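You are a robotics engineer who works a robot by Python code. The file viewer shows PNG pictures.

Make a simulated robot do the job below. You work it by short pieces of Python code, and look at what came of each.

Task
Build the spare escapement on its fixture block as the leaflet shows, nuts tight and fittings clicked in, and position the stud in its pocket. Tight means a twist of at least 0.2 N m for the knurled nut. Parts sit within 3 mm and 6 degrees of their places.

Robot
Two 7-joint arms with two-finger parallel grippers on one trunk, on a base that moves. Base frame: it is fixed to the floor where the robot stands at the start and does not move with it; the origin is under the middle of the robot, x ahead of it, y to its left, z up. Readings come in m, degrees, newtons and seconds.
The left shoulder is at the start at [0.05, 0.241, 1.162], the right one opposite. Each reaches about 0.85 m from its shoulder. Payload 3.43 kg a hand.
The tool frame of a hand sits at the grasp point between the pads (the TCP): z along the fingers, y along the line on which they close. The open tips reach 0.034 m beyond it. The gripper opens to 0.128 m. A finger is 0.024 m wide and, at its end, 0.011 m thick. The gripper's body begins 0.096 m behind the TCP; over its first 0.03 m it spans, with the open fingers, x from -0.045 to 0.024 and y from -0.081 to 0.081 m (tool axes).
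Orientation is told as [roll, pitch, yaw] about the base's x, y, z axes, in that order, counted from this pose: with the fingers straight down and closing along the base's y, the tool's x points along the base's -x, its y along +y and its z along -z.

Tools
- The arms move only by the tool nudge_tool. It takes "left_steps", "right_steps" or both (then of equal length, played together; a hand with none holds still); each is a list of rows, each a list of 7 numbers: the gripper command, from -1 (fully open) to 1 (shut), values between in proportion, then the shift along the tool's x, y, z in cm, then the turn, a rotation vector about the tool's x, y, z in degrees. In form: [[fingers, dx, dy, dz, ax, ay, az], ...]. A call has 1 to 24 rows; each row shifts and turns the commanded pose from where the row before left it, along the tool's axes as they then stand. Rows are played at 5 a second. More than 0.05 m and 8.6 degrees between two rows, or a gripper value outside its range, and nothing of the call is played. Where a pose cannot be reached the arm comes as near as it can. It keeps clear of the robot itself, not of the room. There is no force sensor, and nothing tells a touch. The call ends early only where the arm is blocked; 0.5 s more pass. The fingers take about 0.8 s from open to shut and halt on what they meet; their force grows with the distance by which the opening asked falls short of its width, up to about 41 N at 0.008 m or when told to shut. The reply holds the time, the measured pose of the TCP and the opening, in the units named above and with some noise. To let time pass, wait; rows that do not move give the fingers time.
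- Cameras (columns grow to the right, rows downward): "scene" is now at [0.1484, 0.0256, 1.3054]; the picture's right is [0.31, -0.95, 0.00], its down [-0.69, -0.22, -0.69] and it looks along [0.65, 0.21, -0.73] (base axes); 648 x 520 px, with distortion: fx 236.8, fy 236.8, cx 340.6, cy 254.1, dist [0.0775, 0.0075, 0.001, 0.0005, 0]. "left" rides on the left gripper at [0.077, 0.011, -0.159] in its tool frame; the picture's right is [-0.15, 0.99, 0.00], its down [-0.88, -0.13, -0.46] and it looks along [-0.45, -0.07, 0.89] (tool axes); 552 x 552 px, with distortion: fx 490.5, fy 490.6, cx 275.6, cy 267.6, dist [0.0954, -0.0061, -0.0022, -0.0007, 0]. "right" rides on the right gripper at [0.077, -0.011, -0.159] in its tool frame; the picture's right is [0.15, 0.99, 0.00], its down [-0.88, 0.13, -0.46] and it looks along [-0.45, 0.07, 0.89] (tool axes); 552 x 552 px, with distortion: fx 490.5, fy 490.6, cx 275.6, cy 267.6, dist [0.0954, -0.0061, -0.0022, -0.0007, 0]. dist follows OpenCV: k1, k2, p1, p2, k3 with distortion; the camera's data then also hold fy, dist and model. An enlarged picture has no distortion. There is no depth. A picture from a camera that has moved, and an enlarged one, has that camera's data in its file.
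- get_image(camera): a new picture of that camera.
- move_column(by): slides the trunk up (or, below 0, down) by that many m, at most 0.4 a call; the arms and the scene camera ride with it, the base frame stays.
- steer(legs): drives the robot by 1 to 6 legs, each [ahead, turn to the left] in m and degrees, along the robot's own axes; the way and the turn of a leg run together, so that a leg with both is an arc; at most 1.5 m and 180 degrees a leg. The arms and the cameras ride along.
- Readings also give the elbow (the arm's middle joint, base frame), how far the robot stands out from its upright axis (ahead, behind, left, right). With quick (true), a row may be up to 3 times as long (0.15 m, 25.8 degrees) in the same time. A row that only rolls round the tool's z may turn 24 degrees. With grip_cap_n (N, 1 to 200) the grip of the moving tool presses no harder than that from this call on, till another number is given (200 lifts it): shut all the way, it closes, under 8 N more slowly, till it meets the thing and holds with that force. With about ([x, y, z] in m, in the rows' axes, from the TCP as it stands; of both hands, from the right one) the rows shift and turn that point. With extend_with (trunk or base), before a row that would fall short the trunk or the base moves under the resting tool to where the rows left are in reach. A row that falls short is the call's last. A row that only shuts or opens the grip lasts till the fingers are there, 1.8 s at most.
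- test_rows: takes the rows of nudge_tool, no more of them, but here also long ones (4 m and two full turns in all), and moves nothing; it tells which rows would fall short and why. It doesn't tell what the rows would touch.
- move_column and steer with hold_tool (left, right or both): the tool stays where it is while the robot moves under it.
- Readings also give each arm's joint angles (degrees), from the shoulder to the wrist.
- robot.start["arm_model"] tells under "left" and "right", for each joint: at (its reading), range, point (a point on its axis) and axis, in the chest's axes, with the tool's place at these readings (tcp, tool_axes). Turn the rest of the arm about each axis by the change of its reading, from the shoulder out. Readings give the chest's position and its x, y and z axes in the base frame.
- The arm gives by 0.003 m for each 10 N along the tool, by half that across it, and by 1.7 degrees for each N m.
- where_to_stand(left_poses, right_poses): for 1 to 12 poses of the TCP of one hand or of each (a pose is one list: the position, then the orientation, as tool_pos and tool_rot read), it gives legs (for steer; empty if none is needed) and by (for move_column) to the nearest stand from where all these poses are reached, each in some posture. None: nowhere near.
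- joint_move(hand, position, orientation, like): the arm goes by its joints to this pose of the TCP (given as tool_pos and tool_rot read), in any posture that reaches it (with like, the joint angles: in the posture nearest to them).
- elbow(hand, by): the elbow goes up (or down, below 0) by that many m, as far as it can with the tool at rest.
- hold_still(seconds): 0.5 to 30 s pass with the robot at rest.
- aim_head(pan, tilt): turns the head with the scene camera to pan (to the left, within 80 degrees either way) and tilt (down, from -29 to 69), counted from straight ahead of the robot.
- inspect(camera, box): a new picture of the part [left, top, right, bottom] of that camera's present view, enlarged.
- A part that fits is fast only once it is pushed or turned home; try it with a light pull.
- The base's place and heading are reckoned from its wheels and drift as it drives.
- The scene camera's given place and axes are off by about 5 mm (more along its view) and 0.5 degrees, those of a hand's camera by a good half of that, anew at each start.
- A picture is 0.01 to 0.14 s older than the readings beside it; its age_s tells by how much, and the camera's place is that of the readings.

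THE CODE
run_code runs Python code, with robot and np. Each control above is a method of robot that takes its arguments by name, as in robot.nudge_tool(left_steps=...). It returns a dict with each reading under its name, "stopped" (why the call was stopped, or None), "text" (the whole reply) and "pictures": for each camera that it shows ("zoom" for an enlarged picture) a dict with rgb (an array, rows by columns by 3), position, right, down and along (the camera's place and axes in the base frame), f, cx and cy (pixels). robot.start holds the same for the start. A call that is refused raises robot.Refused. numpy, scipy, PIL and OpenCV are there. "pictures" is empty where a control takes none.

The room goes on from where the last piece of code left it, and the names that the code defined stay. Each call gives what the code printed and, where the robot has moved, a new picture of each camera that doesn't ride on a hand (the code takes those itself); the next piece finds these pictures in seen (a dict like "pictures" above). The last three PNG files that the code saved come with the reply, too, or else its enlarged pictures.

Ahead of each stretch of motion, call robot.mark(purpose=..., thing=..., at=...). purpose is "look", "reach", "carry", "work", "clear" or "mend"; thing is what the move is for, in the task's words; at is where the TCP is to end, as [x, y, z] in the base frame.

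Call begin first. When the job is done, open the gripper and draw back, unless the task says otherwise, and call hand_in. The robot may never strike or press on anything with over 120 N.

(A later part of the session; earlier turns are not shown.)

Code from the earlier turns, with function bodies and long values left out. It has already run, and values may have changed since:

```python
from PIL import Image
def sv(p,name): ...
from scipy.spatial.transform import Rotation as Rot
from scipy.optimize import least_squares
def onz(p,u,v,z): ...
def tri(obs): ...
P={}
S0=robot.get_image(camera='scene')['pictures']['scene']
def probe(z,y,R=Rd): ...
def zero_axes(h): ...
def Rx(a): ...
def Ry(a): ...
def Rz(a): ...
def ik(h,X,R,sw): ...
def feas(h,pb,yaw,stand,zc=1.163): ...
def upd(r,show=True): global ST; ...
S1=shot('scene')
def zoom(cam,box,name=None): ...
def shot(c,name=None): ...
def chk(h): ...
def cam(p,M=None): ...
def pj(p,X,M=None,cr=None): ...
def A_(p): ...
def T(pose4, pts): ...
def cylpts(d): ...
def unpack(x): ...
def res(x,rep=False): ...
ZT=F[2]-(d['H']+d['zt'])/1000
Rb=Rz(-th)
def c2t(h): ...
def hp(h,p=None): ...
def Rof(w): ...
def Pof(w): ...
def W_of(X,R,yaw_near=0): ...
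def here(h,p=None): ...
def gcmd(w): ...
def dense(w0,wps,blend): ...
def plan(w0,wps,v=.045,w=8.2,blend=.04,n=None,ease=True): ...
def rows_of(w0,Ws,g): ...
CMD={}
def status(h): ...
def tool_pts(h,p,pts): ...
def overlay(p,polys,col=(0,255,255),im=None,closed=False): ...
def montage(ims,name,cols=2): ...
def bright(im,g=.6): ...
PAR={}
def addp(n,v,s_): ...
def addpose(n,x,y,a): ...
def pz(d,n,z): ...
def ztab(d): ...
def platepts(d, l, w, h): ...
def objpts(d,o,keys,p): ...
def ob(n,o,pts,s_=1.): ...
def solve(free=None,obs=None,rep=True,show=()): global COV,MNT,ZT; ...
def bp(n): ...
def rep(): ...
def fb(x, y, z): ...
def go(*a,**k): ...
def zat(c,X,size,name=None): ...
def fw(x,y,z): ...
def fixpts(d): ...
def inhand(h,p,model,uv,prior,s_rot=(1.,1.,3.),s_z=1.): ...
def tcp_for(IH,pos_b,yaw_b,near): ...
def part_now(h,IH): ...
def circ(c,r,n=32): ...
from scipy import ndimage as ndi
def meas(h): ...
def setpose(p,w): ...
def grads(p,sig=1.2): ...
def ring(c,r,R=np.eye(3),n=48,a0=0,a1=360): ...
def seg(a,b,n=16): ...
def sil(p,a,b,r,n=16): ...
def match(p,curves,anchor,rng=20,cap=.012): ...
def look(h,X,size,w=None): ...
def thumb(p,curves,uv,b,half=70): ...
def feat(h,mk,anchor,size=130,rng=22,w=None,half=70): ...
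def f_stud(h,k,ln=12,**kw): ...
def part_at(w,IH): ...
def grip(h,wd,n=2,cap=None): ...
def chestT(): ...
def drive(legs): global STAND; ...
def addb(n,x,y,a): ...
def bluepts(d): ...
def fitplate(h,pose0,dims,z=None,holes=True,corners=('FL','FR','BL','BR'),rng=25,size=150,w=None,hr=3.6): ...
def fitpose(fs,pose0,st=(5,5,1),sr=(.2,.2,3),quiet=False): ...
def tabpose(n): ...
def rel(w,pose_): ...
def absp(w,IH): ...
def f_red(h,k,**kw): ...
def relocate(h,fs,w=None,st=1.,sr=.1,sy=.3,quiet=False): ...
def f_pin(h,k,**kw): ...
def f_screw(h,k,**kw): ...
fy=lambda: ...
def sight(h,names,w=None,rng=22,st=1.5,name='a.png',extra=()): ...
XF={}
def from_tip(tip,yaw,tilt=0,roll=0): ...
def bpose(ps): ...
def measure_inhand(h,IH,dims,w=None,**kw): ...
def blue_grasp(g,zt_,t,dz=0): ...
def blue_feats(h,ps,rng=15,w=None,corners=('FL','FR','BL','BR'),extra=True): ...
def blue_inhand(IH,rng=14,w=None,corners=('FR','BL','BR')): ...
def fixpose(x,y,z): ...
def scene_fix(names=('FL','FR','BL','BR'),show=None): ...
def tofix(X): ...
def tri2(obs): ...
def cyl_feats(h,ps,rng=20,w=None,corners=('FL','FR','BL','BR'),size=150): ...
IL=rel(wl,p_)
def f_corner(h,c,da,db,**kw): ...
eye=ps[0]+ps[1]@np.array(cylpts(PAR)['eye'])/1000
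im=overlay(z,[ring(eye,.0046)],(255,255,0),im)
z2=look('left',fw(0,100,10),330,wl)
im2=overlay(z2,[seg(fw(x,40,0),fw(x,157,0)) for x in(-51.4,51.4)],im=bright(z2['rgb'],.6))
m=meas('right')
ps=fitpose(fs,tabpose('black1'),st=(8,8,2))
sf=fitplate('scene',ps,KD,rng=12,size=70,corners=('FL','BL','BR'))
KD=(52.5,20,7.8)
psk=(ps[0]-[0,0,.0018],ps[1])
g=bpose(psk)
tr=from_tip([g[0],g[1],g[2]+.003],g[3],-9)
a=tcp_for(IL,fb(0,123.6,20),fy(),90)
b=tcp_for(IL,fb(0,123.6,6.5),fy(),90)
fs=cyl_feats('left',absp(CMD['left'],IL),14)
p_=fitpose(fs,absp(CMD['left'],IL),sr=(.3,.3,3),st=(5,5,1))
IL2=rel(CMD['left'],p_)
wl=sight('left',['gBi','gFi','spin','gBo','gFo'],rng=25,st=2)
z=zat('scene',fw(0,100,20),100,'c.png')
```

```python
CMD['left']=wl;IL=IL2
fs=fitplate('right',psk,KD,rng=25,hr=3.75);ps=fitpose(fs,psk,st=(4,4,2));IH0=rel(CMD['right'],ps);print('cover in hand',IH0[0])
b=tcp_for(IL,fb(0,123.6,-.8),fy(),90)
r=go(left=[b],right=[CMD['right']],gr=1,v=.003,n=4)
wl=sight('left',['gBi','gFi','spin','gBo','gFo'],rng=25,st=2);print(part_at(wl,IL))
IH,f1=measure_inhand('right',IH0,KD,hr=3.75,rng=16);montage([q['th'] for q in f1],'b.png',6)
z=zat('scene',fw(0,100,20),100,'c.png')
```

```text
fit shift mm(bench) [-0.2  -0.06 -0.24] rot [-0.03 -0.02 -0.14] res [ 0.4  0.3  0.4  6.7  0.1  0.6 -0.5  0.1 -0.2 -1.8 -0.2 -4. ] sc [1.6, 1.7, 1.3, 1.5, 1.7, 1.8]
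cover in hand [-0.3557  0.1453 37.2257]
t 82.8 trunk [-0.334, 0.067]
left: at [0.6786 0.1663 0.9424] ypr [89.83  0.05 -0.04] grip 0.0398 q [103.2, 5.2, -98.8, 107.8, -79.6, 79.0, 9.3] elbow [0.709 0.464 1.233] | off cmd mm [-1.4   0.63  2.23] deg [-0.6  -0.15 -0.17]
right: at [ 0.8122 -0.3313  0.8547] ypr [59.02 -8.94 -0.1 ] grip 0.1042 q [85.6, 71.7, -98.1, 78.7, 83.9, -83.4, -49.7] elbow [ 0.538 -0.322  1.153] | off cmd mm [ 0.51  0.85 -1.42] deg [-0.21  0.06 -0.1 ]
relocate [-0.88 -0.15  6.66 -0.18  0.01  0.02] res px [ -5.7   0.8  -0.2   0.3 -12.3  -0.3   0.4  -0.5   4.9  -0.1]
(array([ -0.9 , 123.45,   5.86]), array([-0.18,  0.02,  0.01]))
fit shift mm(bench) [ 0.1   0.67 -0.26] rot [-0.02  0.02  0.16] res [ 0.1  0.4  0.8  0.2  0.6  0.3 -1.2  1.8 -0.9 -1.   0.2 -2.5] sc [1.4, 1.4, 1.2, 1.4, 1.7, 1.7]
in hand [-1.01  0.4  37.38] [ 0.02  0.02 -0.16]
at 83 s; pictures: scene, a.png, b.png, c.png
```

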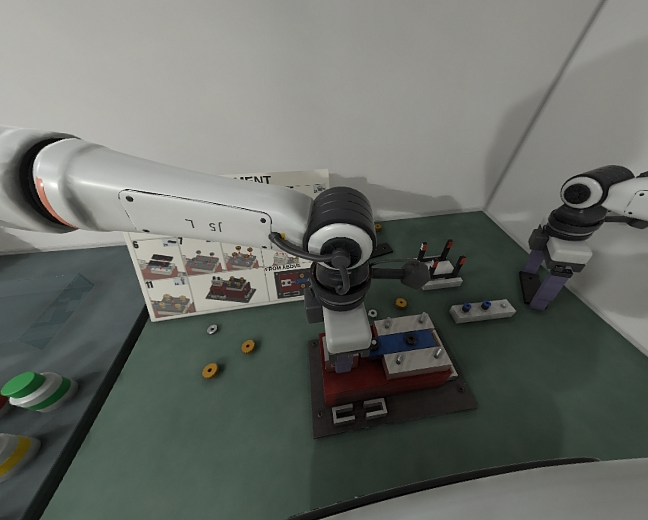

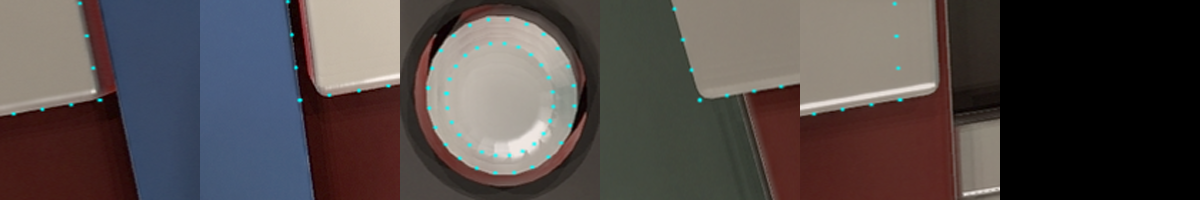

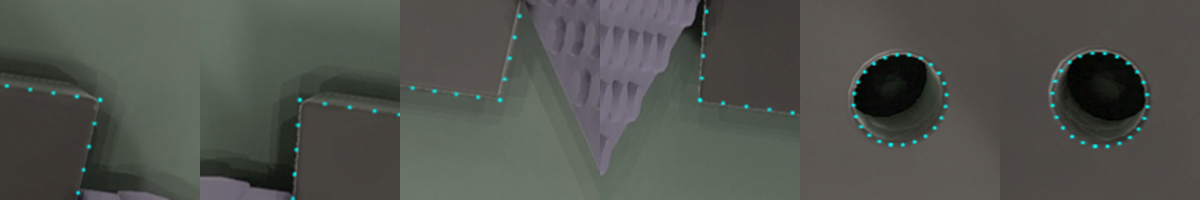

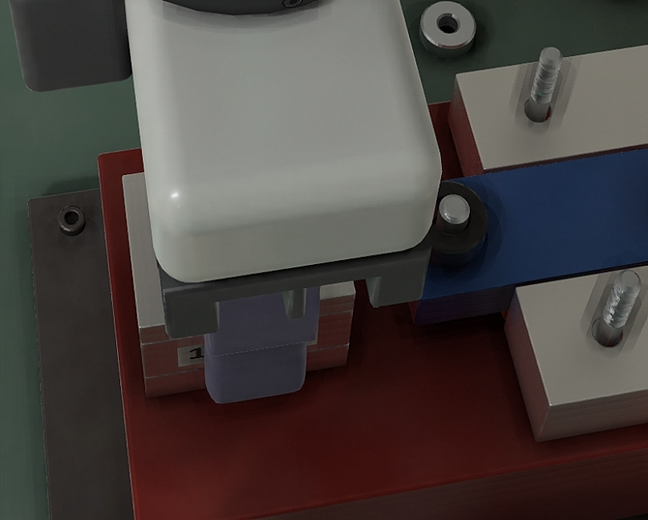

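```python
wl=sight('left',['gBo','gFo','spin','gBi'],rng=25,st=2);print(part_at(wl,IL))
mv,sf=scene_fix(('FL','BL','BR'))
z=mv(look('scene',fw(-20,140,5),45));im=overlay(z,[np.array([fw(-19.7,150.3,h_),fw(-19.7,97,h_)]) for h_ in (0,)],im=bright(z['rgb'],.7))
montage([bright(z['rgb'],.7),im],'b.png')
```

```text
relocate [ 0.28  0.03  3.   -0.21 -0.02  0.03] res px [ 0.1 -0.2  0.1 -0.3 -0.9  1.9  0.7 -0.5]
(array([  0.26, 123.6 ,   2.2 ]), array([-0.21,  0.03, -0.02]))
scene shift [-0.98  0.4   0.39] [-1.1  0.3  0.4 -0.1  0.4 -0.2]
at 83 s; pictures: a.png, b.png
```

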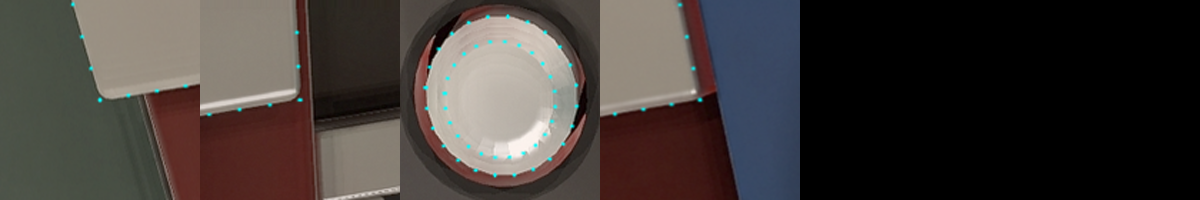

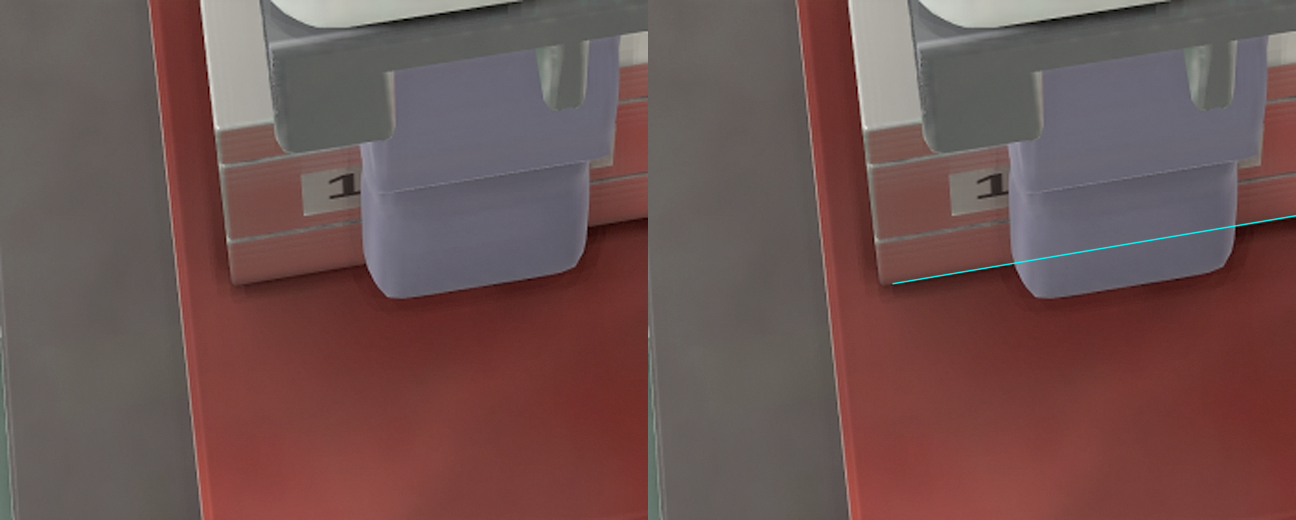

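```python
a=zoom('scene',[185,305,275,385]);P['s14a']=a;b=zoom('scene',[0,230,220,406]);c=zoom('scene',[380,200,560,344])
sv(a,'a.png');sv(b,'b.png');sv(c,'c.png')
```

```text
at 83 s; pictures: a.png, b.png, c.png
```

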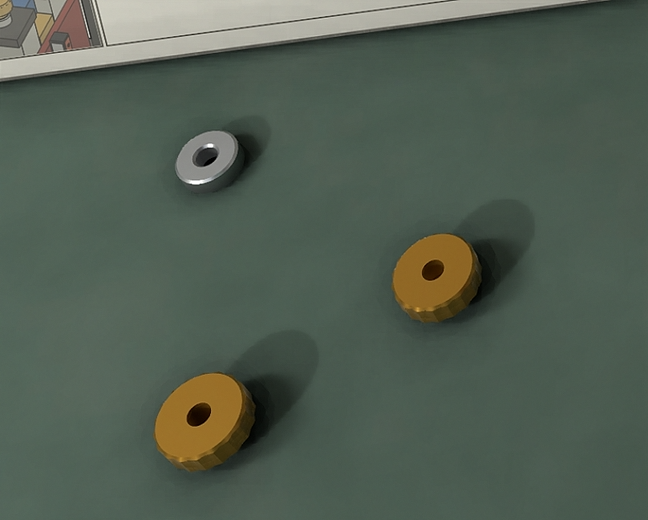

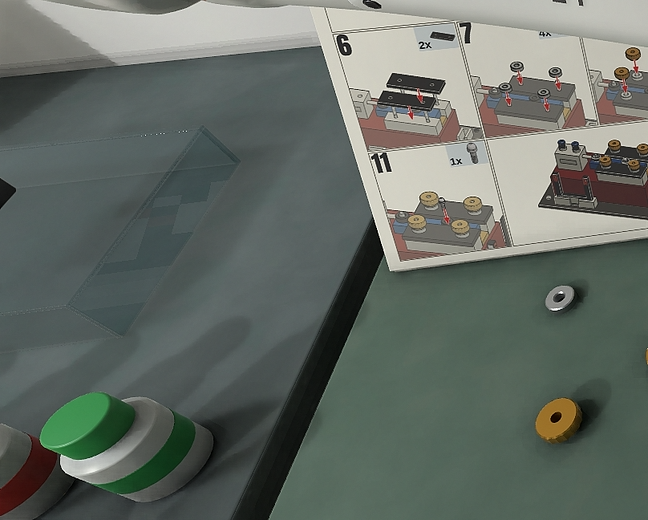

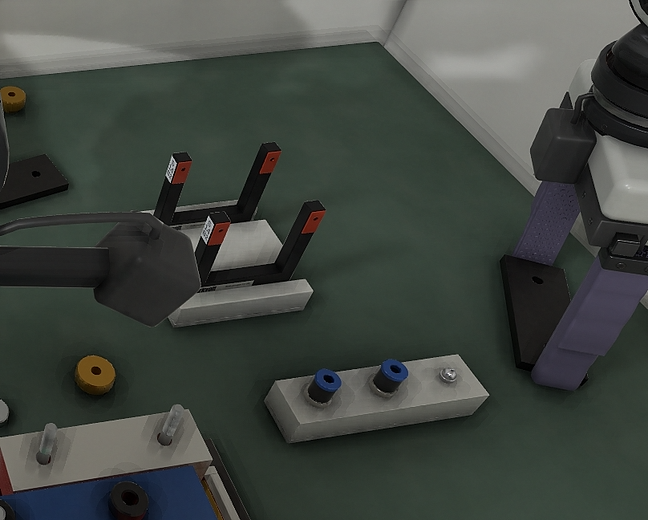

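```python
S2f=shot('scene')
for a_,b_,c_ in (((172.5,98),(140,146),(103,179)),((308,105),(323,141),(329,169)),((190,200.5),(176,268),(151,321)),((310,204),(331,252),(340,295))):
    X,e=tri([(A_(S0|{'cam':'scene'}),*a_),(A_(S1),*b_),(A_(S2f),*c_)]);print(Rb@X,[float(v) for v in e])
LOC={}
for n,p,uv,h_ in (('wL',a,(206,156),.006),('n1',a,(199,414),.011),('n2',a,(433,270),.011),('w2',P['s10a'],(146,94),.006),('w3',P['s10a'],(253,74),.006),('n3',P['s10a'],(351,37),.011)):
    LOC[n]=Rb@onz(A_(p),*uv,ZT+h_);print(n,LOC[n])
for n,uv7,uv3 in (('w2',(447,458),(342,411)),('w3',(294,445),(230,399)),('n3',(136,461),(114,405))):
    X,e=tri([(A_(P['r7']),*uv7),(A_(P['r3a']),*uv3),(A_(P['s3a']),*{'w2':(161,138),'w3':(281,120),'n3':(391,83)}[n])]);print(n,Rb@X,X[2]-ZT,[float(v) for v in e])
```

```text
[1.0144 0.5607 1.0814] [5.3, 2.1, 3.7]
[1.0205 0.1347 1.0791] [2.4, 2.9, 3.5]
[0.8744 0.5741 0.8058] [2.1, 0.6, 2.7]
[0.8679 0.1364 0.8122] [4.3, 2.7, 1.6]
wL [0.8153 0.4298 0.8257]
n1 [0.725  0.4116 0.8307]
n2 [0.7596 0.3476 0.8307]
w2 [0.7915 0.1451 0.8257]
w3 [0.7951 0.0712 0.8257]
n3 [ 0.81   -0.0022  0.8307]
w2 [0.7876 0.1433 0.8271] 0.007408650072702971 [0.7, 0.4, 0.6]
w3 [0.7918 0.0696 0.8264] 0.006658580391424085 [0.7, 0.3, 0.4]
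n3 [ 0.8072 -0.0035  0.8321] 0.01237845818137806 [0.3, 0.7, 0.8]
at 83 s; pictures: none, as the robot has not moved
```

```python
wl0=CMD['left'].copy();w0=CMD['right'].copy()
robot.mark(purpose='clear',thing='cylinder',at=list(Pof([wl0[0],wl0[1],1.0])))
grip('left',.056,1)
hl=from_tip([*LOC['wL'][:2],ZT+.035],90)
L=[[wl0[0],wl0[1],1.02,90,0,0],[.80,.41,.99,90,0,0],hl]
tg=tcp_for(IH,fb(-31,0,64),fy(),0)
Rr=[[w0[0]-.005,w0[1]+.01,.97,55,-9,0],[.68,-.03,1.025,4,-9,0],np.r_[tg[:2],1.015,tg[3:]],tg]
gl=lambda N:np.r_[[gcmd(.056)]*6,[gcmd(.036)]*(N-6)]
go(left=L,right=Rr,dry=True,v=.04)
robot.mark(purpose='carry',thing='first black cover (right hand); left hand reaches for a washer',at=list(Pof(tg)))
r=go(left=L,right=Rr,gl=gl,v=.04)
IH2,f1=measure_inhand('right',IH,KD,hr=3.75,rng=14)
w=sight('right',['studBL','studBR','screwFR','redBR'],rng=45,st=3,extra=f1);print(part_at(w,IH2))
z=shot('right','b.png');z=shot('left','c.png')
```

```text
left opening 0.0561 t 83.7
15 rows every row is in reach
t 87.2 trunk [-0.334, 0.067]
left: at [0.8181 0.4297 0.8877] ypr [89.33  0.14 -0.04] grip 0.0357 q [94.7, 45.9, -103.3, 102.5, -89.0, 79.7, -35.7] elbow [0.632 0.656 1.178] | off cmd mm [ 2.78 -0.12 -1.01] deg [-0.67  0.14 -0.04]
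right: at [0.6564 0.0442 0.9888] ypr [ 0.18 -8.76  0.18] grip 0.1042 q [104.7, 48.7, -92.7, 130.2, 111.6, -91.2, 82.3] elbow [ 0.631 -0.251  1.217] | off cmd mm [ 1.51  1.99 -0.36] deg [0.03 0.23 0.16]
fit shift mm(bench) [ 0.05 -0.12 -0.03] rot [-0.02 -0.02 -0.08] res [ 0.4  0.1 -0.3  7.   0.3 -0.1  0.1 -0.8 -0.2  0.3 -0.2 -1.3] sc [1.7, 1.7, 1.6, 1.8, 2.1, 1.8]
in hand [-1.07  0.28 37.41] [ 0.01 -0.01  0.08]
relocate [ 1.34  0.82 -1.14 -0.21  0.77  0.08] res px [ 0.1 -0.9 -0.7  0.4  1.5 -0.2 -0.2  4.6]
(array([-29.1 ,   0.77,  62.76]), array([-0.29, -0.79,  0.06]))
at 87 s; pictures: scene, a.png, b.png, c.png
```

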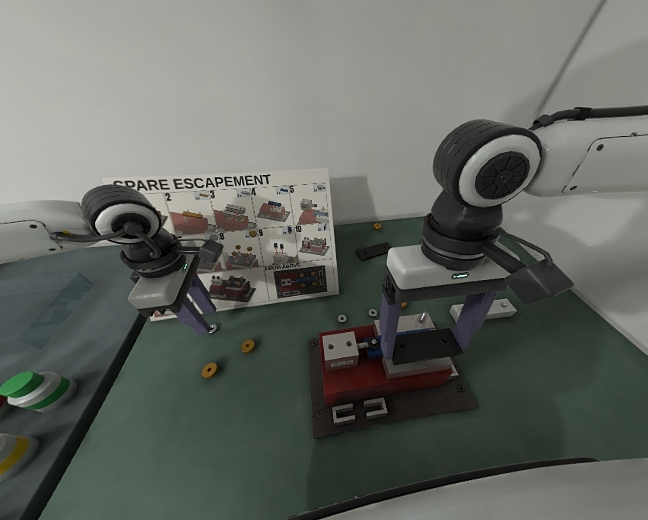

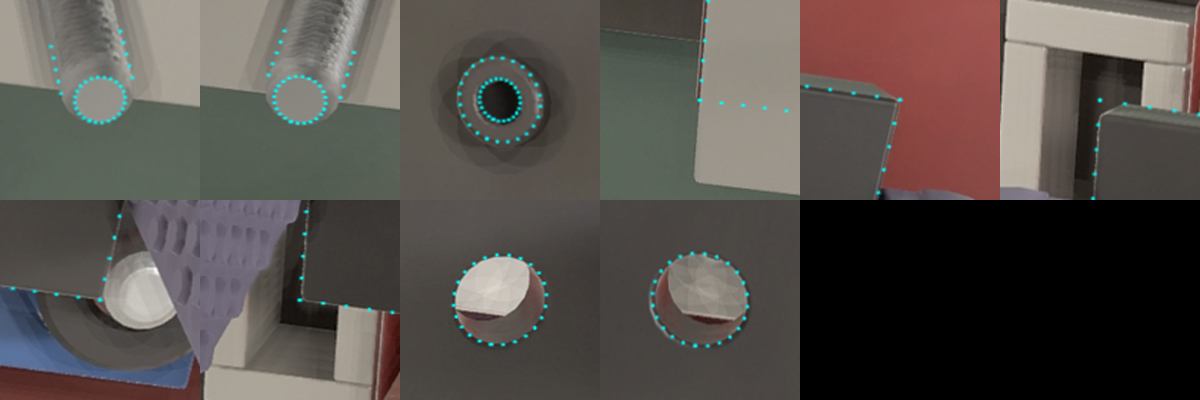

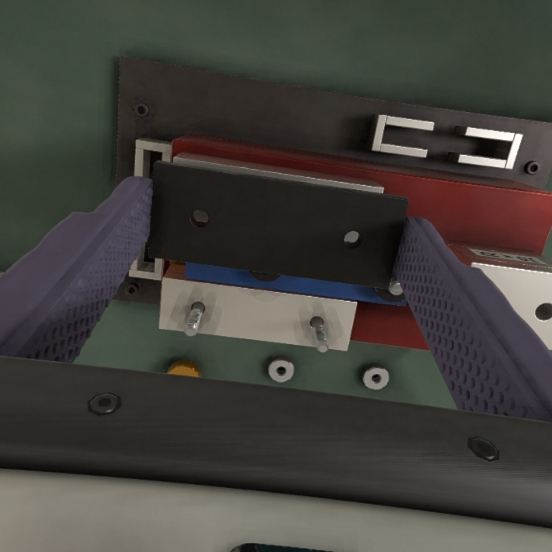

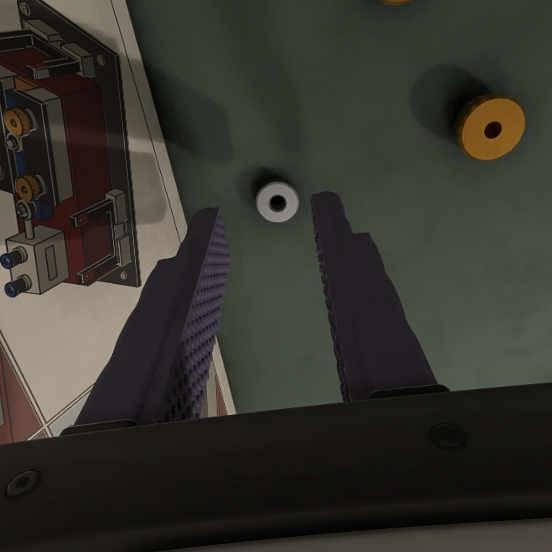

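```python
w=sight('right',['studBL','studBR','screwFR','screwFL','screwBR'],rng=45,st=3);print(part_at(w,IH2))
mv,sf=scene_fix(('BR',)) if False else (None,None)
```

```text
relocate [ 2.    0.44 -1.07  0.04  0.22  0.3 ] res px [ 0.7 -0.6 -1.  -0.2 -0.2  3.5  0.4  0.4  0.1 -0.1]
(array([-28.8 ,   0.51,  62.88]), array([-0.08, -0.23,  0.27]))
at 87 s; pictures: a.png
```

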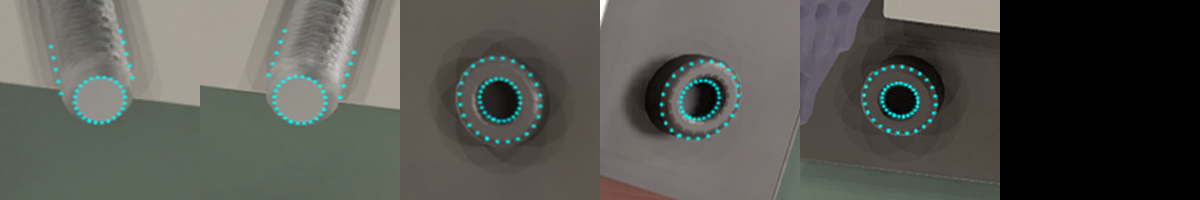

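```python
CMD['right']=w;IH=IH2
a=tcp_for(IH,fb(-31,0,59.5),fy(),0);b=tcp_for(IH,fb(-31,0,52),fy(),0)
r=go(right=[a,b],v=.003,blend=.001)
IH2,f1=measure_inhand('right',IH,KD,hr=3.75,rng=10)
w=sight('right',['studBL','studBR','screwFR','screwBR'],extra=f1);print(part_at(w,IH2))
```

```text
t 88.4 trunk [-0.334, 0.067]
right: at [0.6526 0.0427 0.9812] ypr [ 0.25 -9.15  0.04] grip 0.1042 q [103.7, 48.9, -93.2, 130.7, 110.8, -90.8, 82.3] elbow [ 0.632 -0.252  1.212] | off cmd mm [-2.24  0.3   4.03] deg [ 0.02 -0.14 -0.  ]
fit shift mm(bench) [-0.01  0.02  0.1 ] rot [-0.01 -0.02  0.04] res [ 0.6 -0.   0.3  7.3 -0.5 -0.5 -0.2 -0.5  0.4  0.5 -0.7 -1. ] sc [1.8, 1.8, 1.8, 1.8, 1.9, 1.6]
in hand [-1.05  0.3  37.31] [ 0.01 -0.02 -0.04]
relocate [-1.29 -0.7   3.33 -0.02 -0.07  0.05] res px [ 0.6 -0.2 -1.5  0.6 -0.   0.2  0.5 -2.4]
(array([-32.35,  -0.65,  55.44]), array([0.01, 0.05, 0.04]))
at 88 s; pictures: scene, a.png
```

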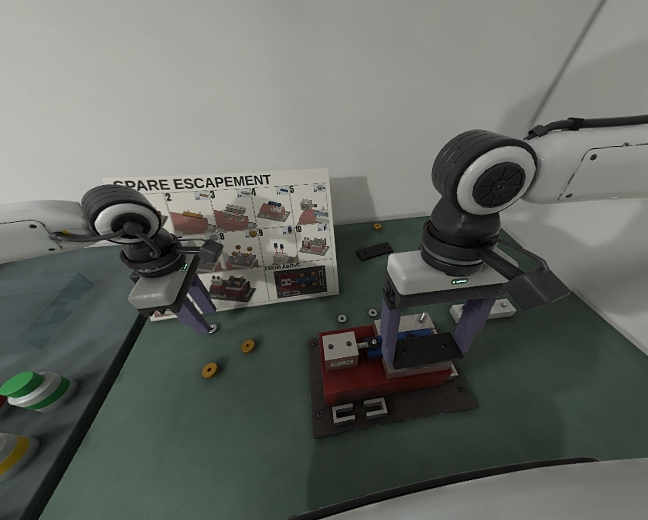

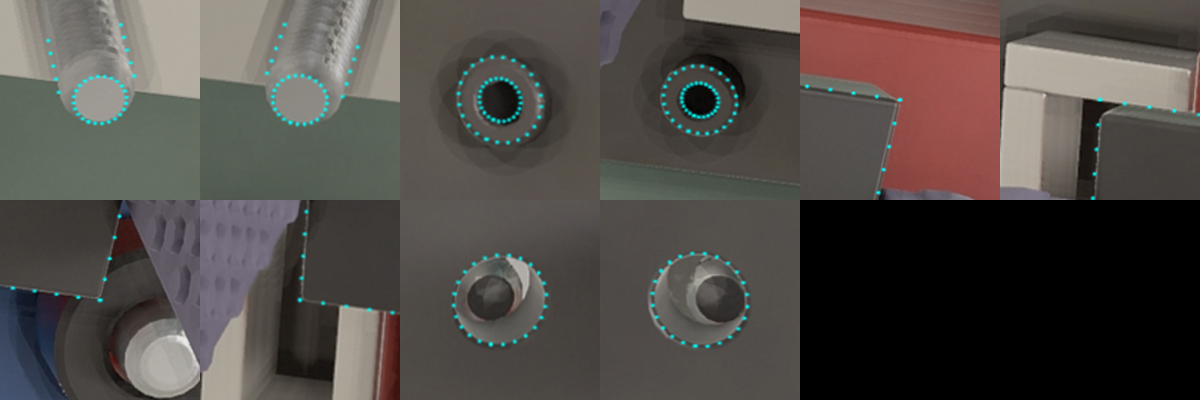

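```python
c=CMD['right'].copy();d=np.array([.0012,.0005,0,0,0,0])
robot.mark(purpose='mend',thing='first black cover',at=list(Pof(c+d)))
r=go(right=[c+d*.6+[0,0,.0035,0,0,0],c+d+[0,0,.0035,0,0,0],c+d-[0,0,.001,0,0,0]],v=.002,blend=.0005)
w=sight('right',['studBL','studBR','screwFR','screwBR']);print(part_at(w,IH2))
z=look('right',fw(-31,0,58),220);sv(z,'b.png')
```

```text
t 90.4 trunk [-0.334, 0.067]
right: at [0.6533 0.0418 0.9767] ypr [ 0.18 -9.27 -0.26] grip 0.1042 q [103.1, 48.6, -93.7, 130.7, 109.8, -90.5, 82.6] elbow [ 0.634 -0.249  1.211] | off cmd mm [-2.75 -1.07  0.56] deg [-0.05 -0.27 -0.3 ]
relocate [-1.93 -1.39 -0.58 -0.01 -0.01 -0.05] res px [ 0.4 -0.3 -0.1  0.3 -0.1  0.6 -0.4 -3.6]
(array([-31.76,  -0.9 ,  50.53]), array([ 0.03, -0.  , -0.05]))
at 90 s; pictures: scene, a.png, b.png
```

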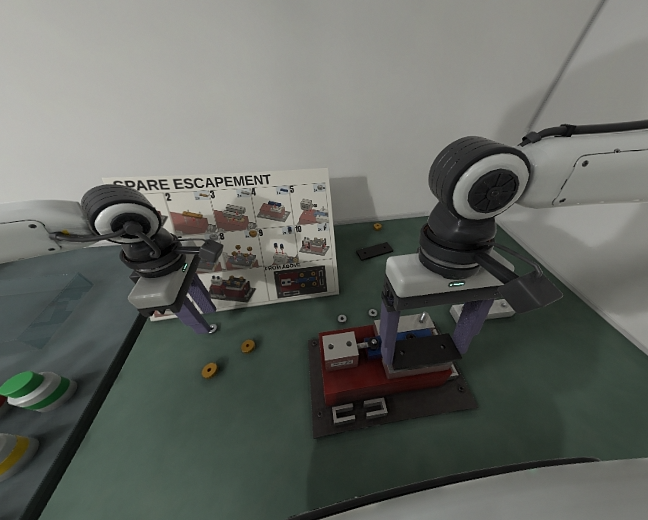

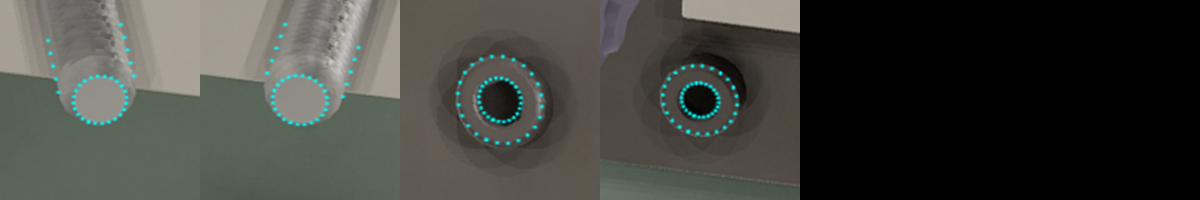

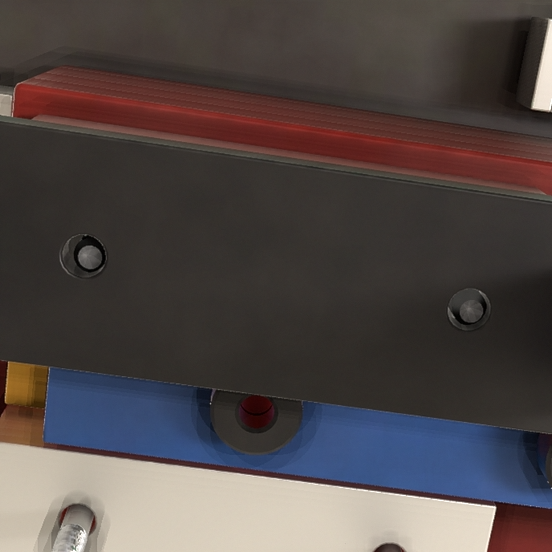

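```python
CMD['right']=w;IH=IH2
robot.mark(purpose='carry',thing='first black cover',at=list(Pof(tcp_for(IH,fb(-31,0,25),fy(),0))))
r=go(right=[tcp_for(IH,fb(-31.2,-.3,24.8),fy(),0)],v=.006)
IH2,f1=measure_inhand('right',IH,KD,holes=False,rng=10)
w=sight('right',['studFL','studFR','screwFR','studBR'],extra=f1);print(part_at(w,IH2))
z=zat('scene',fw(0,30,30),150,'b.png')
```

```text
t 92.0 trunk [-0.334, 0.067]
right: at [0.6538 0.0418 0.9523] ypr [ 0.15 -9.31 -0.22] grip 0.1042 q [100.0, 48.8, -95.8, 131.3, 105.5, -88.3, 82.5] elbow [ 0.636 -0.253  1.199] | off cmd mm [-0.88 -0.24  2.44] deg [-0.05 -0.29 -0.27]
fit shift mm(bench) [-0.09  0.08 -0.33] rot [-0.01 -0.01 -0.09] res [ 0.9 -0.5  0.1  5.7 -0.2  0.2 -0.8 -1.7] sc [1.7, 2.0, 1.6, 1.9]
in hand [-1.01  0.38 37.65] [-0.   -0.01  0.09]
relocate [-0.32 -0.34  0.76  0.07 -0.   -0.  ] res px [-0.6  0.3 -0.1 -3.2  0.  -0.2  4.8  0.9]
(array([-31.62,  -0.57,  25.22]), array([-0.02, -0.01, -0.02]))
at 92 s; pictures: scene, a.png, b.png
```

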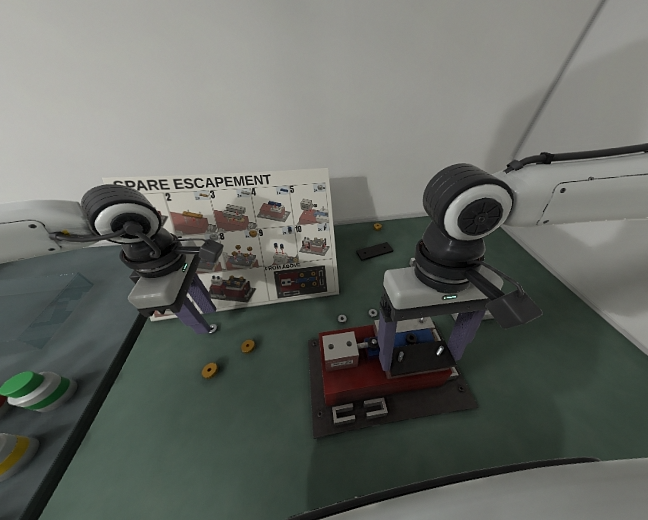

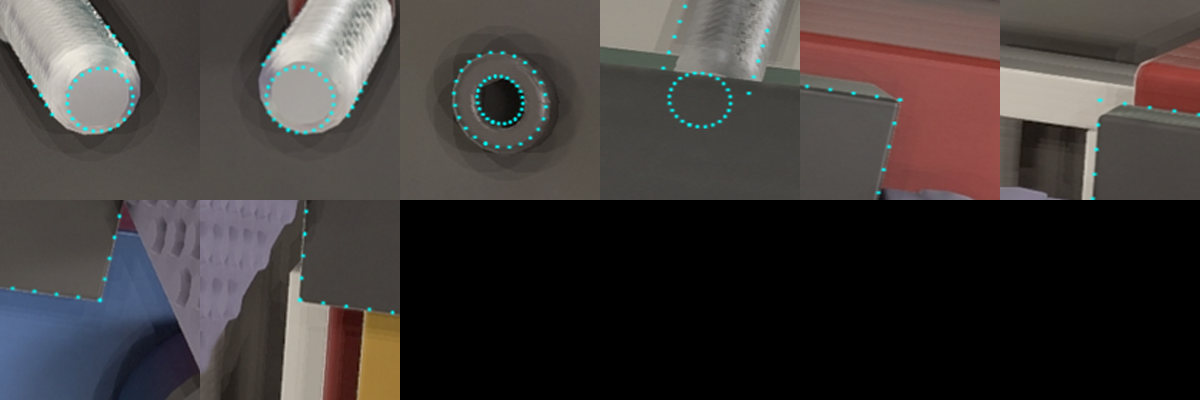

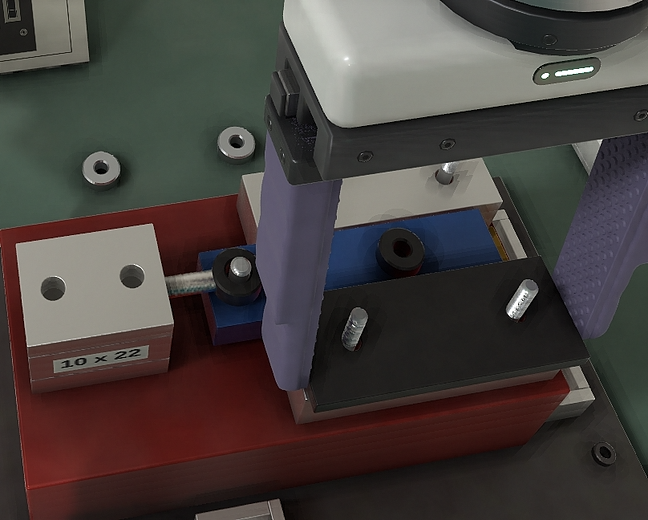

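```python
w0=CMD['right'].copy()
robot.mark(purpose='clear',thing='first black cover',at=list(Pof([w0[0],w0[1],1.02])))
grip('right',.122,1)
wp=[[w0[0],w0[1],1.03,0,-9,0],[.88,-.03,1.02,40,14,0],[1.015,.015,.98,68,28,0]]
go(right=wp,dry=True,v=.04)
robot.mark(purpose='look',thing='fourth washer behind the leaflet',at=list(Pof(wp[-1])))
r=go(right=wp,v=.04)
p=setpose(shot('right'),CMD['right']);P['r15']=p;Image.fromarray(bright(p['rgb'],.7)).resize((1000,1000),Image.BICUBIC).save('a.png')
```

```text
right opening 0.1224 t 92.8
13 rows every row is in reach
t 96.1 trunk [-0.334, 0.067]
right: at [1.0141 0.0179 0.9805] ypr [67.87 27.61  0.  ] grip 0.1224 q [88.5, 32.8, -80.7, 55.0, 103.7, -76.8, -46.3] elbow [ 0.689 -0.184  1.16 ] | off cmd mm [-0.93  2.89  0.49] deg [-0.13 -0.39  0.  ]
at 96 s; pictures: scene, a.png
```

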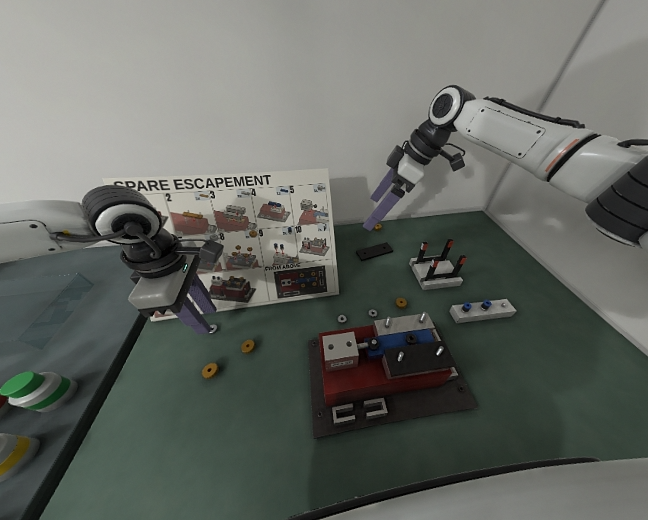

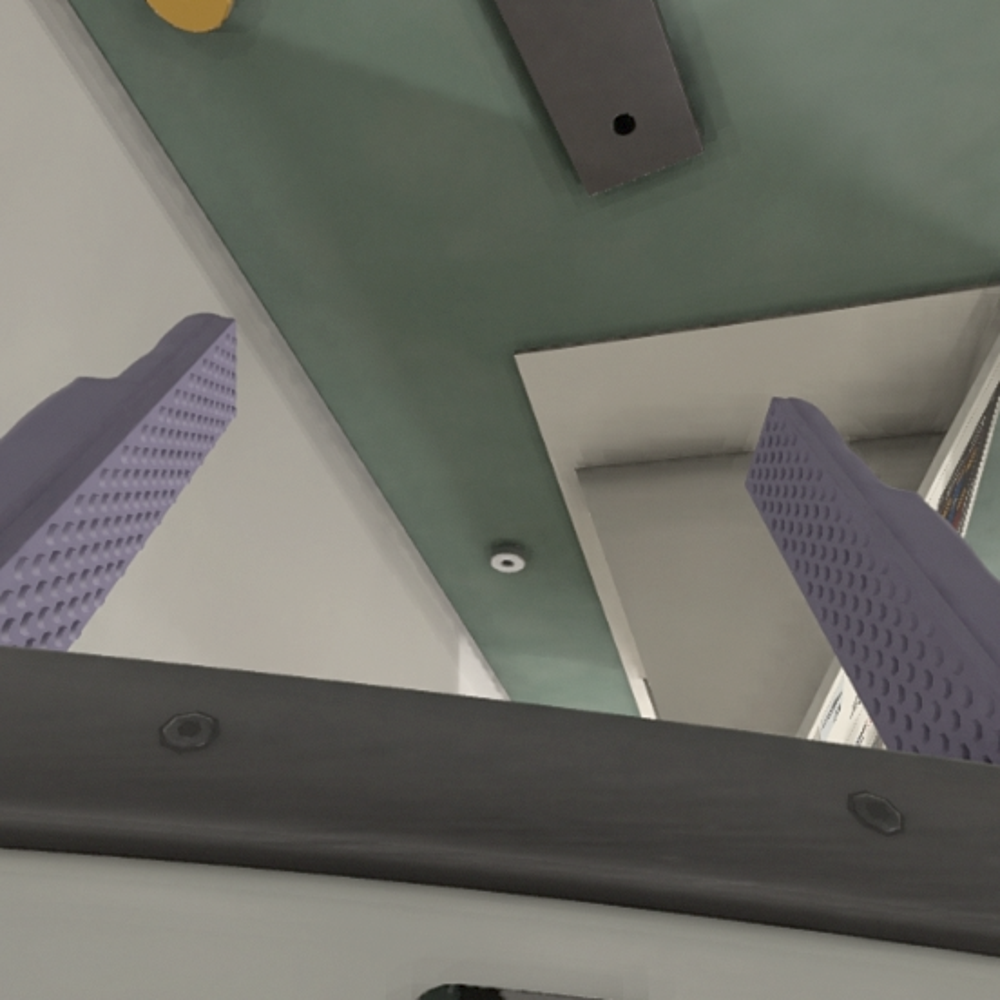

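```python
k=552/1000;pa=A_(p)
for n,uv,h_ in (('washer',(507,562),.007),('footcorner',(516,355),.003),('foot far',(655,718),.003),('gusset',(577,470),.003),('gusset far',(940,436),.003),('edge1',(100,50),0),('edge2',(300,365),0),('edge3',(505,690),0),('k2hole',(624,124),.008),('k2c',(592,196),.008)):
    print(n,Rb@onz(pa,uv[0]*k,uv[1]*k,ZT+h_))
P['r15a']=setpose(zoom('right',[220,230,400,410],'a.png'),CMD['right'])
```

```text
washer [1.0975 0.3018 0.8267]
footcorner [1.0528 0.1409 0.8227]
foot far [1.0429 0.5548 0.8227]
gusset [1.0424 0.2256 0.8227]
gusset far [0.8803 0.2259 0.8227]
edge1 [ 1.15   -0.0088  0.8197]
edge2 [1.1505 0.1335 0.8197]
edge3 [1.15   0.5    0.8197]
k2hole [0.9933 0.0421 0.8277]
k2c [1.0074 0.0659 0.8277]
at 96 s; pictures: a.png
```

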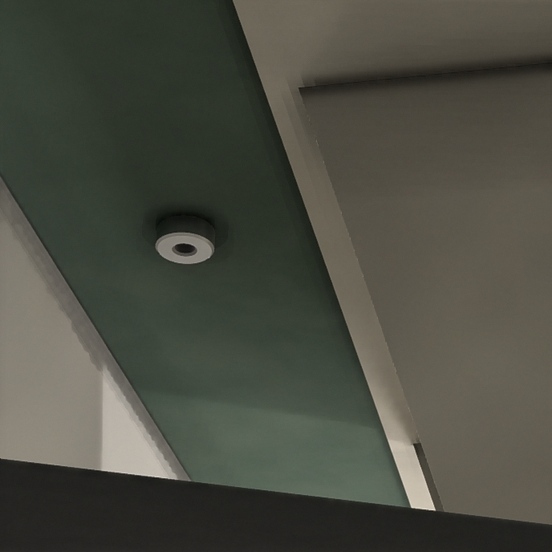

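```python
LOC['w4']=np.array([1.0975,.3018,.8267])
m=meas('left');CMD['left']=CMD['left']+.7*(m-CMD['left'])
def f_disc(h,X,radii,R=np.eye(3),rng=30,size=110,w=None,half=130):
    return feat(h,lambda p:[ring(X,r_/1000,R) for r_ in radii],X,size,rng,w,half)
def onplane(q,z): return Rb@onz(A_(q['p']),*q['uv'],z)
def radial(q,X,rmax=14,R=np.eye(3)):
    g=grads(q['p']);rs=np.arange(2,rmax,.1);out=[]
    for r_ in rs:
        uv=pj(q['p'],ring(X,r_/1000,R,72))+q['b'];t=np.diff(uv,axis=0);t/=np.linalg.norm(t,axis=1)[:,None];u=(uv[1:]+uv[:-1])/2
        v=sum((ndi.map_coordinates(g[0,c],[u[:,1],u[:,0]],order=1)*-t[:,1]+ndi.map_coordinates(g[1,c],[u[:,1],u[:,0]],order=1)*t[:,0])**2 for c in range(3))
        out.append(np.median(np.sqrt(v)))
    out=np.array(out);i=[j for j in range(1,len(rs)-1) if out[j]>out[j-1] and out[j]>out[j+1] and out[j]>.2*out.max()]
    return [(round(rs[j],1),round(float(out[j]),3)) for j in i]
X=Rb.T@np.r_[LOC['wL'][:2],ZT+.007];q=f_disc('left',X,(3.7,8.7),rng=45);print(onplane(q,X[2]),radial(q,X))
X2=Rb.T@np.r_[LOC['n1'][:2],ZT+.0124];q2=f_disc('left',X2,(2.9,11.3),rng=45,half=170);print(onplane(q2,X2[2]),radial(q2,X2))
montage([q['th'],q2['th']],'a.png');sv(q['p'],'b.png');sv(q2['p'],'c.png')
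```

```text
[0.814  0.429  0.8267] [(np.float64(3.3), 0.054), (np.float64(3.8), 0.086), (np.float64(9.7), 0.075)]
[0.7221 0.4115 0.8321] [(np.float64(2.1), 0.004), (np.float64(2.9), 0.012), (np.float64(3.2), 0.006), (np.float64(11.9), 0.003), (np.float64(12.1), 0.004), (np.float64(12.6), 0.012), (np.float64(13.0), 0.004), (np.float64(13.4), 0.005), (np.float64(13.6), 0.004)]
at 96 s; pictures: a.png, b.png, c.png
```

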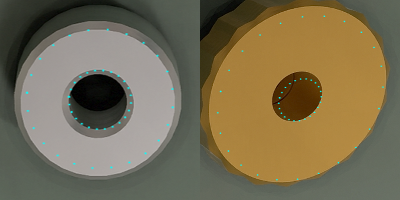

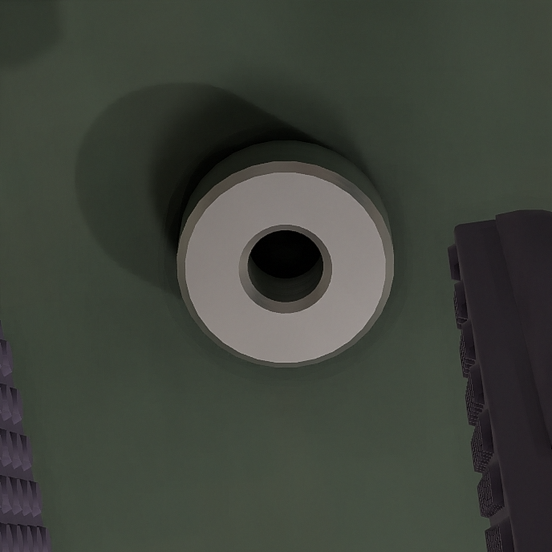

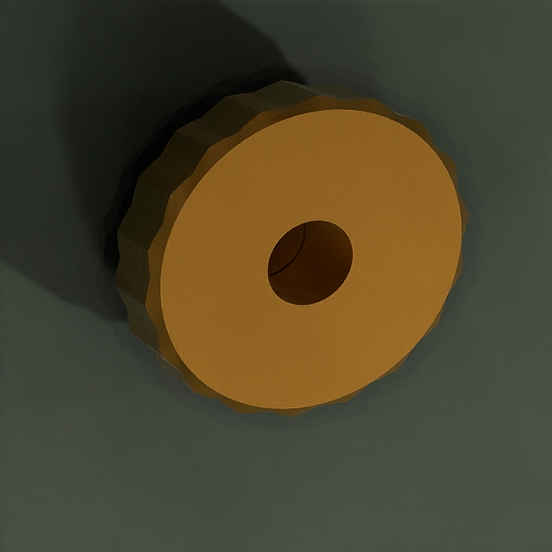

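```python
WR=(4.3,9.3);NR=(3.3,11.6)
q=f_disc('left',X,WR,rng=30);LOC['wL']=onplane(q,X[2]);print(LOC['wL'],radial(q,X))
q2=f_disc('left',X2,NR,rng=45,half=200);LOC['n1']=onplane(q2,X2[2]);print(LOC['n1'],radial(q2,X2))
h1,h2=np.array([.9933,.0421]),np.array([1.009,-.0201]);c=(h1+h2)/2;ya=np.degrees(np.arctan2(*(h1-h2)[::-1]))-90;print(c,ya)
addb('black2',*c,ya)
hv=from_tip([*c,ZT+.04],ya,5)
tl=from_tip([*LOC['wL'][:2],ZT+.0015],90)
robot.mark(purpose='reach',thing='second black cover (right hand) and a washer (left hand)',at=list(Pof(hv)))
r=go(left=[tl],right=[[1.0,.01,.925,22,8,0],hv],v=.03)
m=meas('right');CMD['right']=CMD['right']+.6*(m-CMD['right'])
fs=fitplate('right',tabpose('black2'),KD,rng=45,hr=3.75,size=170);ps=fitpose(fs,tabpose('black2'),st=(8,8,2))
X=Rb.T@LOC['wL'];q=f_disc('left',X,WR,rng=30);print(onplane(q,X[2])-LOC['wL'],radial(q,X))
montage([f['th'] for f in fs+[q]],'a.png',7);z=zat('scene',X,40,'b.png');sv(q['p'],'c.png')
```

```text
[0.8144 0.4294 0.8267] [(np.float64(3.3), 0.075), (np.float64(3.6), 0.059), (np.float64(4.3), 0.109), (np.float64(9.2), 0.101), (np.float64(10.1), 0.035)]
[0.7226 0.411  0.8321] [(np.float64(3.4), 0.179), (np.float64(12.1), 0.095)]
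[1.0011 0.011 ] 14.166214767517147
t 98.3 trunk [-0.334, 0.067]
left: at [0.8137 0.4294 0.8564] ypr [89.88  0.28 -0.16] grip 0.0357 q [92.8, 45.3, -106.5, 102.5, -91.4, 75.5, -34.2] elbow [0.637 0.658 1.169] | off cmd mm [-0.67 -0.07  1.2 ] deg [-0.12  0.28 -0.16]
right: at [0.9973 0.0109 0.8938] ypr [14.16  4.73 -0.37] grip 0.1224 q [89.4, 22.6, -95.9, 53.0, 91.5, -80.3, 17.4] elbow [ 0.712 -0.131  1.157] | off cmd mm [-0.97  0.62  0.25] deg [-0.   -0.27 -0.37]
fit shift mm(bench) [-1.52  1.31 -1.01] rot [ 0.04 -0.02 -1.47] res [ 3.4  0.   1.3 17.1 -0.8  0.3 -0.6 -0.3 -0.  -1.6 -1.4 -0.3] sc [1.2, 1.4, 1.5, 1.4, 1.8, 1.5]
[0.0011 0.0003 0.    ] [(np.float64(3.2), 0.026), (np.float64(4.2), 0.107), (np.float64(9.1), 0.123)]
at 98 s; pictures: scene, a.png, b.png, c.png
```

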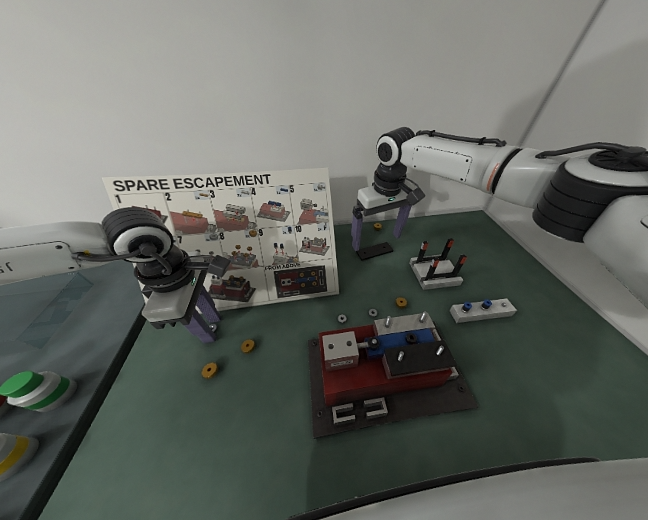

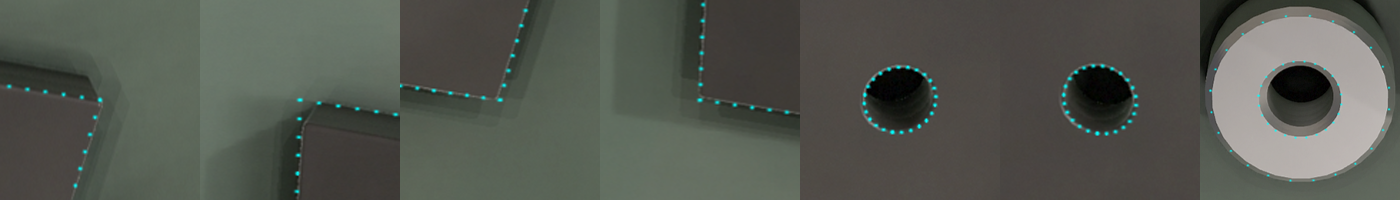

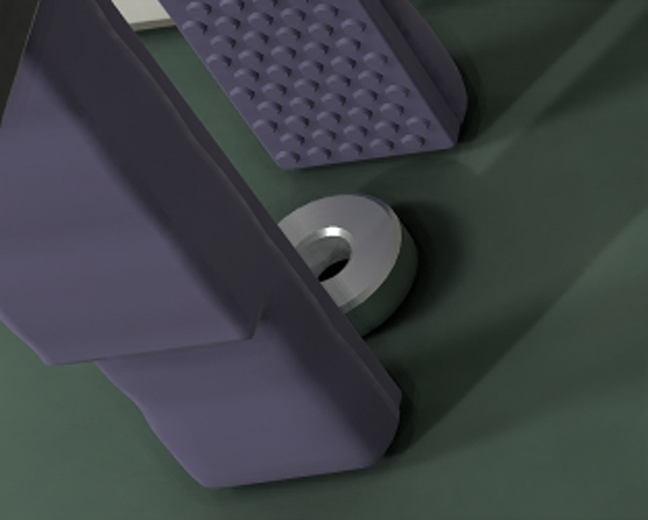

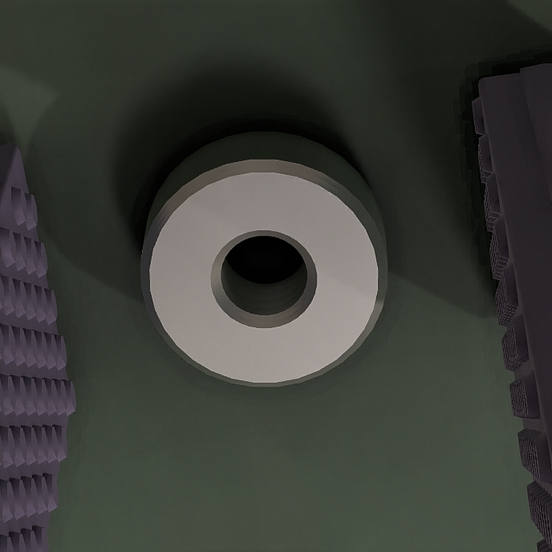

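```python
def fitpose(fs,pose0,st=(5,5,1),sr=(.2,.2,3),quiet=False):
    X0,R=pose0
    def mk(x): return X0+x[:3]/1000,Rot.from_rotvec(np.radians(x[3:])).as_matrix()@R
    def f(x):
        X,R2=mk(x);return np.r_[np.concatenate([(pj(q['p'],X+R2@q['m']/1000)[0]-q['uv'])/1.2 for q in fs]),x[:3]/np.array(st),x[3:]/np.array(sr)]
    r=least_squares(f,np.zeros(6),loss='soft_l1');r=least_squares(f,r.x,loss='cauchy',f_scale=1.5)
    if not quiet: print('fit shift mm(bench)',np.round(Rb@r.x[:3],2),'rot',np.round(Rb@r.x[3:],2),'res',np.round(r.fun[:-6]*1.2,1))
    return mk(r.x)
ps=fitpose(fs,tabpose('black2'),st=(8,8,1.5));g=bpose(ps);print(g)
tr=from_tip([g[0],g[1],g[2]+.0024],g[3],5)
tl=CMD['left']+[.0008,0,-.0008,0,0,0]
r=go(left=[tl],right=[tr],gl=1,v=.012,n=5)
fs=fitplate('right',ps,KD,rng=25,hr=3.75,corners=('FL','BL','BR'));ps2=fitpose(fs,ps,st=(4,4,1.5));IH0=rel(CMD['right'],ps2);print('cover in hand',IH0[0])
q=f_disc('left',Rb.T@LOC['wL'],WR,rng=30);montage([f['th'] for f in fs+[q]],'a.png',7);sv(q['p'],'b.png')
```

```text
fit shift mm(bench) [-1.47  1.34 -1.03] rot [ 0.04  0.02 -1.41] res [ 3.3  0.   1.2 17.8 -0.6  0.2 -0.4  0.3  0.  -1.5 -1.3  0.2]
[ 0.9997  0.0123  0.8187 12.7515]
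t 99.6 trunk [-0.334, 0.067]
left: at [0.8137 0.4272 0.8558] ypr [89.9   0.26 -0.13] grip 0.0185 q [92.7, 45.2, -106.4, 102.2, -91.4, 75.5, -34.3] elbow [0.633 0.654 1.164] | off cmd mm [-1.54 -2.21  1.36] deg [-0.1   0.26 -0.13]
right: at [0.997  0.011  0.8551] ypr [12.89  4.87 -0.07] grip 0.1224 q [85.3, 21.6, -95.8, 50.9, 89.9, -76.8, 17.8] elbow [ 0.71  -0.125  1.135] | off cmd mm [ 0.22 -0.65  0.15] deg [ 0.14 -0.13 -0.07]
fit shift mm(bench) [-1.04 -0.06 -0.7 ] rot [-0.04 -0.02 -0.35] res [ 1.5  0.2 -0.4  0.4  1.1  0.5 -0.9 -0.6 -0.9 -0.4]
cover in hand [ 1.2921  0.166  36.9977]
at 100 s; pictures: scene, a.png, b.png
```

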